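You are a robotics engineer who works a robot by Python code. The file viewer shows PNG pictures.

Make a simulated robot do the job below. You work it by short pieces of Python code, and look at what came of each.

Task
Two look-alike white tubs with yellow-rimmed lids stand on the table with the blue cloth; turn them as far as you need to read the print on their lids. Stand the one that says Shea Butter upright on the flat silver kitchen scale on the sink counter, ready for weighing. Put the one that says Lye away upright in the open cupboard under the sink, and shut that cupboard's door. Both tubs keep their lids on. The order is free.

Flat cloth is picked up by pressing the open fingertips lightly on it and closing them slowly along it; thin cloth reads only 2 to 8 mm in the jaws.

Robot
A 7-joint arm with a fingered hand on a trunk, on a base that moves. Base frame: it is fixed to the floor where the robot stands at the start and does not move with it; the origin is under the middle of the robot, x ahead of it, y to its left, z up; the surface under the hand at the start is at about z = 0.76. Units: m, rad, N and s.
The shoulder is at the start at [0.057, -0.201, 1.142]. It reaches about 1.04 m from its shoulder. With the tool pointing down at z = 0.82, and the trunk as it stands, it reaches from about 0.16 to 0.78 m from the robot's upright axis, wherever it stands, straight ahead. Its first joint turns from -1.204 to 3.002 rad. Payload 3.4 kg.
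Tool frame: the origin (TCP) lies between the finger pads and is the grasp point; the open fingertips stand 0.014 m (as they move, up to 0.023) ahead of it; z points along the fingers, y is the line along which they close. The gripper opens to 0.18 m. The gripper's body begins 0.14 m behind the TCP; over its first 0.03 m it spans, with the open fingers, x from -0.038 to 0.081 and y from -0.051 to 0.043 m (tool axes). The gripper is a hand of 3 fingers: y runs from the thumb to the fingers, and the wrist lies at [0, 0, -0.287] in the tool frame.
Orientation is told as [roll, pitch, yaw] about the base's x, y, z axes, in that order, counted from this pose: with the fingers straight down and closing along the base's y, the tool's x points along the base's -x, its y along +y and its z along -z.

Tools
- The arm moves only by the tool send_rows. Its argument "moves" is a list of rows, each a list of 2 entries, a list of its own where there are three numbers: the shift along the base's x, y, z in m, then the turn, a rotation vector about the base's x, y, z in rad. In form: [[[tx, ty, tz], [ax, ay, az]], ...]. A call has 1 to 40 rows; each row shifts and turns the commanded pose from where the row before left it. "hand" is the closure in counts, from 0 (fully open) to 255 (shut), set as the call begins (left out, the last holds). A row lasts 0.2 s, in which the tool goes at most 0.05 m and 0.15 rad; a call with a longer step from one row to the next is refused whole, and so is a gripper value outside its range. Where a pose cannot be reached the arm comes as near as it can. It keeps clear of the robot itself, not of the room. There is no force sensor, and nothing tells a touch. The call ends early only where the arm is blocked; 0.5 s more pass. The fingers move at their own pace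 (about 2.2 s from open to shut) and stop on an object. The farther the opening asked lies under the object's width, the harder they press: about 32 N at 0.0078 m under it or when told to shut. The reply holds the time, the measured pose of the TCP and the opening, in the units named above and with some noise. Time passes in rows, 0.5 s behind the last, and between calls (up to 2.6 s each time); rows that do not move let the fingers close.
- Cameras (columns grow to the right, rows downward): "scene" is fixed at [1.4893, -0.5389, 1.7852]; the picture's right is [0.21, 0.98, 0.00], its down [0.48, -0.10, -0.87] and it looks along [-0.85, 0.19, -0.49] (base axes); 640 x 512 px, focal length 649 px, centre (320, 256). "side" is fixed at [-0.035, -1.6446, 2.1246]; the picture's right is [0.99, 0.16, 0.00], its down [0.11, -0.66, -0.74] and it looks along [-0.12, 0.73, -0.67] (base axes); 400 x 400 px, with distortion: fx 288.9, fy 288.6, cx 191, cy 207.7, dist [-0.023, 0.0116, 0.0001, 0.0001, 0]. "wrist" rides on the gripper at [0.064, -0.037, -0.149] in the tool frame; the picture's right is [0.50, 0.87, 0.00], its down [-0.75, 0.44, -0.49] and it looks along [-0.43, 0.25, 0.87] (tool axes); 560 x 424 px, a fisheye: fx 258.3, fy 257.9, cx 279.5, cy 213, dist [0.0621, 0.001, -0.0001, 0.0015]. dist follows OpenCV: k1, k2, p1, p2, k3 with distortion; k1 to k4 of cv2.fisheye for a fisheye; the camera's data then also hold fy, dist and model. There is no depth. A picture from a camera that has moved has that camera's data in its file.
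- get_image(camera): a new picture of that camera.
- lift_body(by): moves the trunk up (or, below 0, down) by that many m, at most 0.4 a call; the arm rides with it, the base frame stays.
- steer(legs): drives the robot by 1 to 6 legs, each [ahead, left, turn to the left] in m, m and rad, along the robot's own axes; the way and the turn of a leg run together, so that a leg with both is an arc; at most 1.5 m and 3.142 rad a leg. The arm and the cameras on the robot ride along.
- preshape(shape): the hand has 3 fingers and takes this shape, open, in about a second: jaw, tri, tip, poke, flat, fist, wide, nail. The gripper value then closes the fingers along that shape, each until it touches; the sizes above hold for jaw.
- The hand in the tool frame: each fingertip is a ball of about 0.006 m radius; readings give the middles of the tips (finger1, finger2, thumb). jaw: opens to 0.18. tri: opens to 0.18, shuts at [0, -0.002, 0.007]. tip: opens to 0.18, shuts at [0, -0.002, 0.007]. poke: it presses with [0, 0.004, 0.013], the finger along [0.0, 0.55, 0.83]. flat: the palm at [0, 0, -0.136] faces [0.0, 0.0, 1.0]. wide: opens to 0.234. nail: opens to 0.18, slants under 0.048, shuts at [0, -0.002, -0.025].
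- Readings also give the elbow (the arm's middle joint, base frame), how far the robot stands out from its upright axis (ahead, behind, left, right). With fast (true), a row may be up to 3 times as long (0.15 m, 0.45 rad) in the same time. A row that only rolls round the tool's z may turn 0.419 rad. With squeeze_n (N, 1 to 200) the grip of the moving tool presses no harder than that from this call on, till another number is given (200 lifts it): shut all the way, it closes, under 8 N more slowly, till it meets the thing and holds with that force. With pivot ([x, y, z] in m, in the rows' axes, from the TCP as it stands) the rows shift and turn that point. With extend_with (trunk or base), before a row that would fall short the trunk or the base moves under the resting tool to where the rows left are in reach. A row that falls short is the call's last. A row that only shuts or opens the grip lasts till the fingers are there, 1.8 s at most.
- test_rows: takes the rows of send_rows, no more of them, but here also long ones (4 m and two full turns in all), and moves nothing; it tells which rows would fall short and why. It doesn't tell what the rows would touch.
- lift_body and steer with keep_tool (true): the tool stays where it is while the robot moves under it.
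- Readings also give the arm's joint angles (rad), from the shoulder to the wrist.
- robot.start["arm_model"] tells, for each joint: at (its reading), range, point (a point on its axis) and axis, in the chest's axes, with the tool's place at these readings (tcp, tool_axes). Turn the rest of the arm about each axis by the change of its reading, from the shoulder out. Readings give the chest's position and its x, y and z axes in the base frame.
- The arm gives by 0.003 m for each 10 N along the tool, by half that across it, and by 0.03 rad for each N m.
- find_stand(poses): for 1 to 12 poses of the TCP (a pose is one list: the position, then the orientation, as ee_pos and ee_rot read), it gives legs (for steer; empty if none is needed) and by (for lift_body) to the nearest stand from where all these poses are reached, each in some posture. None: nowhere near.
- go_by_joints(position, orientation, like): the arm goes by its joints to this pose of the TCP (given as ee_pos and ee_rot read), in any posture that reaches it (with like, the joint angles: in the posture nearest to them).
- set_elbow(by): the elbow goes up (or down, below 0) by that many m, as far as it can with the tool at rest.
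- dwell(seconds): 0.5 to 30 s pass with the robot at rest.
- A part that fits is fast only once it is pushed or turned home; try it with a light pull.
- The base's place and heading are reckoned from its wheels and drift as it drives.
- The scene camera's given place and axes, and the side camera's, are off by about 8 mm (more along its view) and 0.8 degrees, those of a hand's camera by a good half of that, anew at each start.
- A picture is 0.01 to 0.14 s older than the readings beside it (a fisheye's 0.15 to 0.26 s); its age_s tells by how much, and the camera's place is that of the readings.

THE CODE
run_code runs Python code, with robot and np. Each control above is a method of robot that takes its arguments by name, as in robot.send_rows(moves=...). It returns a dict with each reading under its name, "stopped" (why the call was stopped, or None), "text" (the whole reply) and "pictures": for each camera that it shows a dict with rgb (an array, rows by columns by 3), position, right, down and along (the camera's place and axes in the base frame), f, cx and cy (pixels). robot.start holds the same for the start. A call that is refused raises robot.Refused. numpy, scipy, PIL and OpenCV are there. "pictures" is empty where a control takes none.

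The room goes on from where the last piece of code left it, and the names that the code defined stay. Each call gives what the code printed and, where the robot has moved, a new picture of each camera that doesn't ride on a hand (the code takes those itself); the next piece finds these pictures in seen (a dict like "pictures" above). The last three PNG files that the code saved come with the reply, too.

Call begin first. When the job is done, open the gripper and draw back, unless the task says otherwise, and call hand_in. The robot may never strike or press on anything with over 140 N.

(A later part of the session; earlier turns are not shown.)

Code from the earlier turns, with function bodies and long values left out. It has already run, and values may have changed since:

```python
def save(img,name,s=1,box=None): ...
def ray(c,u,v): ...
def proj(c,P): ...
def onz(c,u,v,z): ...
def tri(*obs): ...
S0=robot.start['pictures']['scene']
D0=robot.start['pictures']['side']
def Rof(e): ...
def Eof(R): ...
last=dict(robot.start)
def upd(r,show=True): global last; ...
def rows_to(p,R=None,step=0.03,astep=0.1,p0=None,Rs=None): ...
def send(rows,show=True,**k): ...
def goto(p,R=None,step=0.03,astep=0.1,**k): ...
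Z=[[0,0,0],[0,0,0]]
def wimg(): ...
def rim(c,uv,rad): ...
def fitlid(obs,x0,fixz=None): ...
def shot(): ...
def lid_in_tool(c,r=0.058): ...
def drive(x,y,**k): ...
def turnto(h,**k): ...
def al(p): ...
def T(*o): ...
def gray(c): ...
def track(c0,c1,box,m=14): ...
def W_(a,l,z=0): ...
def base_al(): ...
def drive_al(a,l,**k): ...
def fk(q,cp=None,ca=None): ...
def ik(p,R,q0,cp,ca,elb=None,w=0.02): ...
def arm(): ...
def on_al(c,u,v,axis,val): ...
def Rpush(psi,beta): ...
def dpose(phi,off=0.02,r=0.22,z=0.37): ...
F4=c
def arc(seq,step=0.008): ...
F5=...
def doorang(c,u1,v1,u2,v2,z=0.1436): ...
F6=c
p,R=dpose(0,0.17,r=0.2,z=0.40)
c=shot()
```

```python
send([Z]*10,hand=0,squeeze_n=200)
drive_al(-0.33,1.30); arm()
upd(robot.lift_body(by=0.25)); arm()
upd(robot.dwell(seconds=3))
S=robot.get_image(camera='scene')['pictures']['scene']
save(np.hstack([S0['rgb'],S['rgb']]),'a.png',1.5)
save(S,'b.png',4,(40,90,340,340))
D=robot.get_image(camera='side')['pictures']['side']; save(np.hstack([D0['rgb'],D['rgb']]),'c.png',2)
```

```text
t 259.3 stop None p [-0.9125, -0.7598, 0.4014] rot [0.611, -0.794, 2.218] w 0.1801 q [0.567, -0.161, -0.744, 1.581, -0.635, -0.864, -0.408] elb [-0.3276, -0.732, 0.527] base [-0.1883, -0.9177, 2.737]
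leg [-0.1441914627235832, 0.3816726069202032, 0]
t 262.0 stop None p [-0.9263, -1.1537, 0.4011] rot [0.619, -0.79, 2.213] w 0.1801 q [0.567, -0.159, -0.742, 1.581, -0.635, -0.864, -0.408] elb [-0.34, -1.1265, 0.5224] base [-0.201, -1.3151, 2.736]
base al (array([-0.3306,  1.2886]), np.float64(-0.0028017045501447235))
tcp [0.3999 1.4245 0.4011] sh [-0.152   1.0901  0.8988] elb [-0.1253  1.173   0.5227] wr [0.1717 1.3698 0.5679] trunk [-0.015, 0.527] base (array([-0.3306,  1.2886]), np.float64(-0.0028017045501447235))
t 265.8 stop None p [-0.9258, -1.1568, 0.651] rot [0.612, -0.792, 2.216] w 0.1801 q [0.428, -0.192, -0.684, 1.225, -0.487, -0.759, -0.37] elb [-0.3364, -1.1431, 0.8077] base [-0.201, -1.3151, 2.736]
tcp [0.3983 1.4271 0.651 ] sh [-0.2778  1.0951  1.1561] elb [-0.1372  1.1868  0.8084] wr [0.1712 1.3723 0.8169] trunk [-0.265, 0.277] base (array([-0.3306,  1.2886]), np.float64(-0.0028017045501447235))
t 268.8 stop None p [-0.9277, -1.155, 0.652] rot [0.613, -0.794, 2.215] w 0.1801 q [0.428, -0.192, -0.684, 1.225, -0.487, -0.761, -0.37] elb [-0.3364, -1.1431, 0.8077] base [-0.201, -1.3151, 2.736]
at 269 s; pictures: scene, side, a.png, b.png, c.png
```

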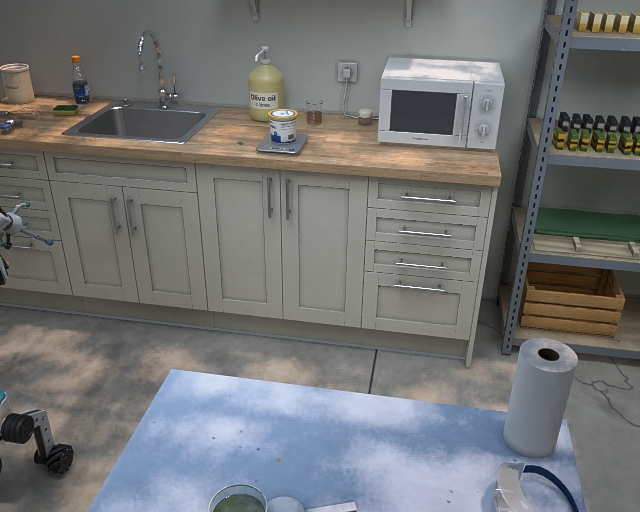

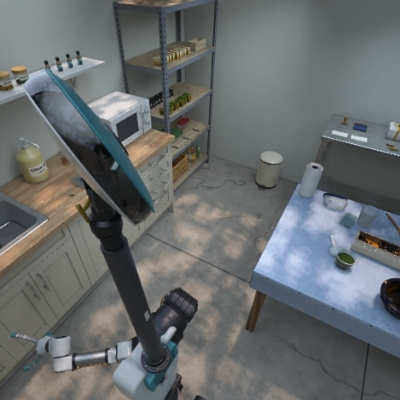

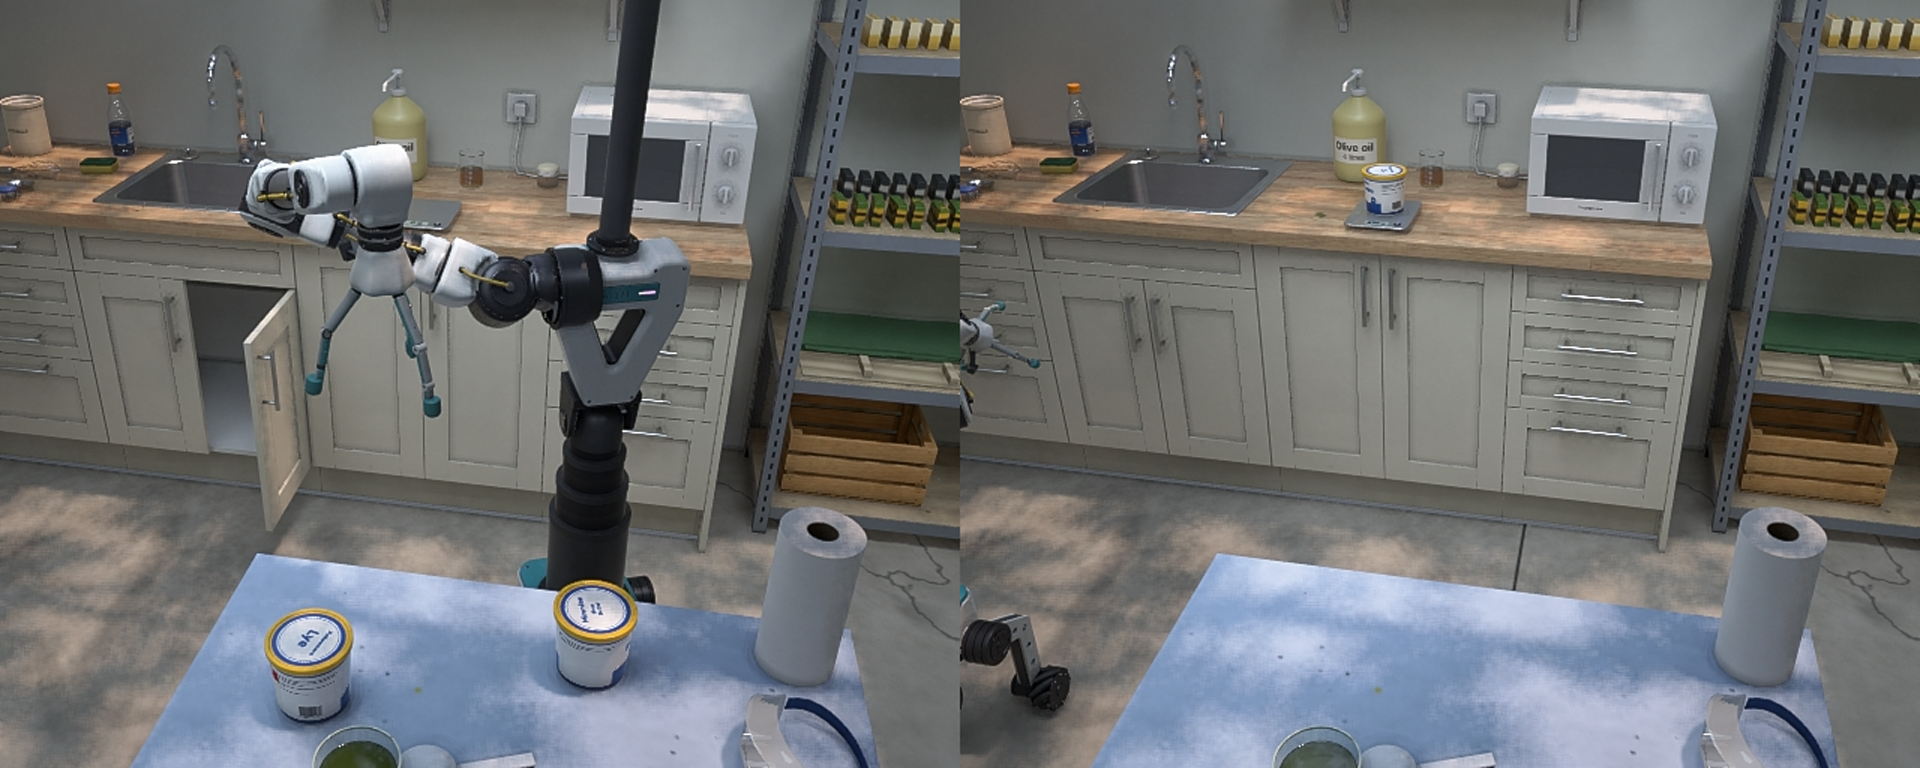

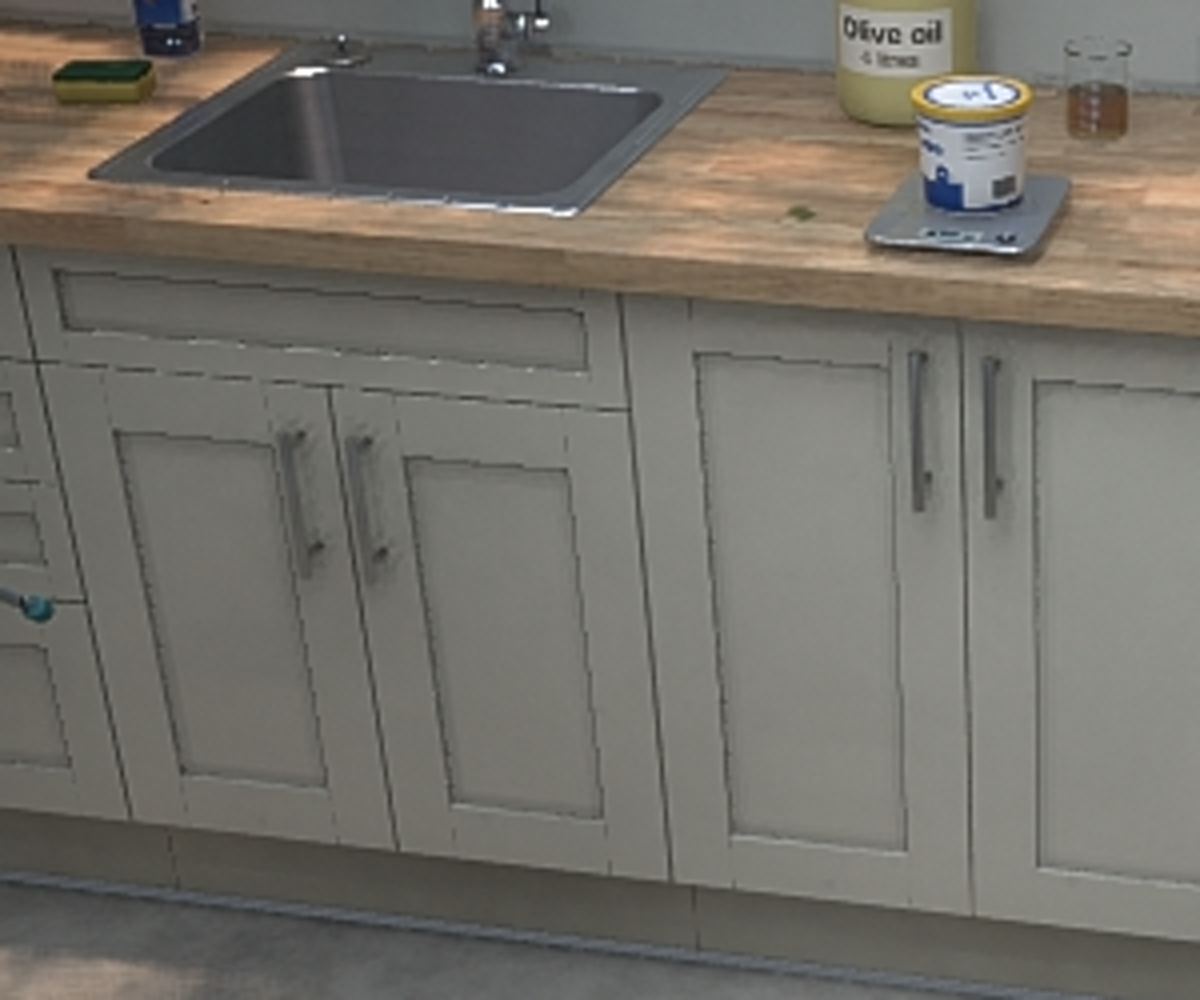

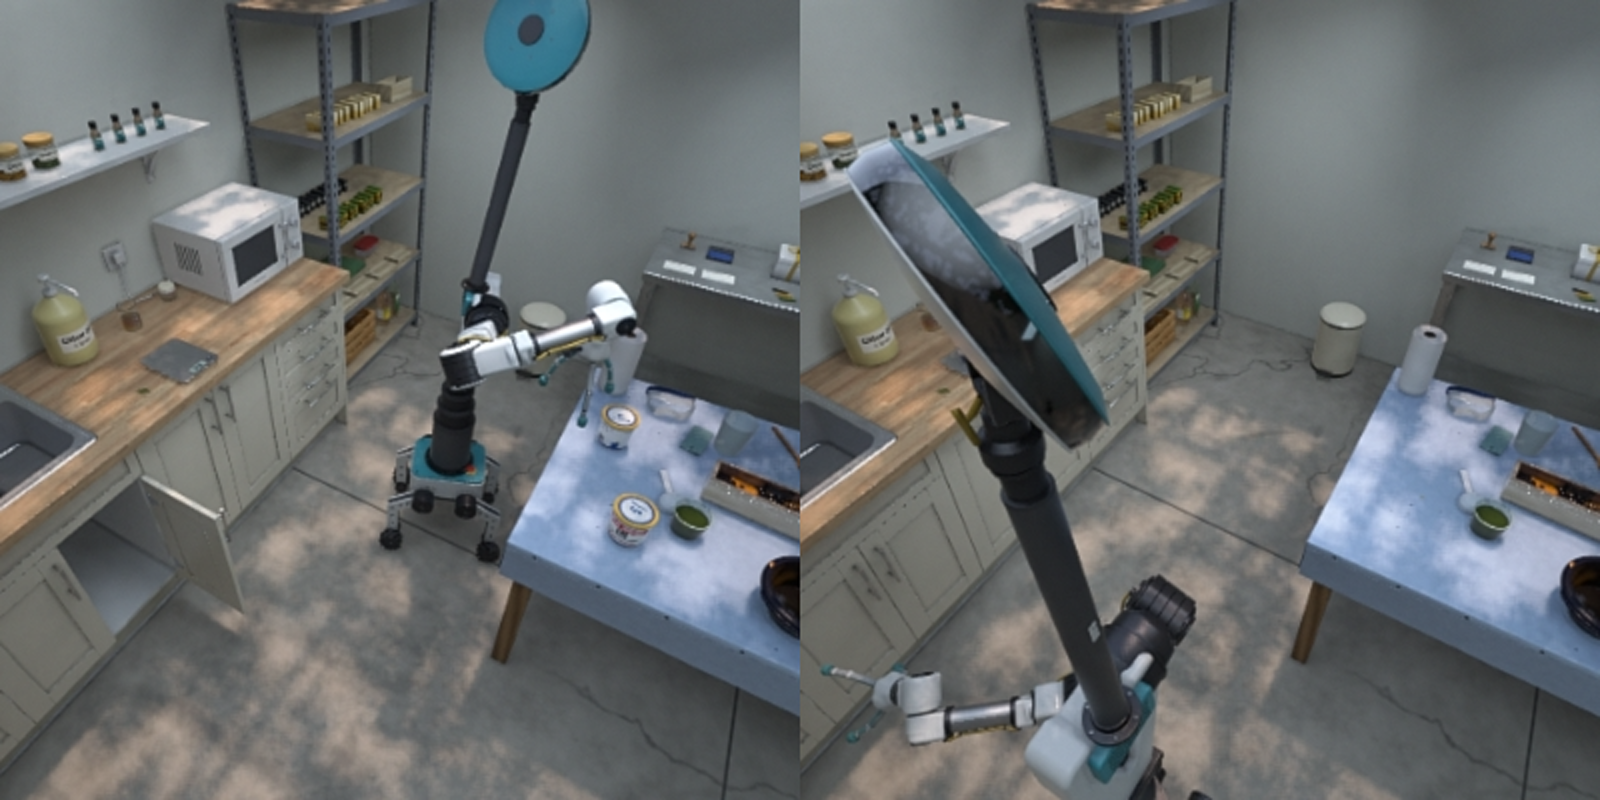

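Request:
hand_in()

```text
Handed in.
```

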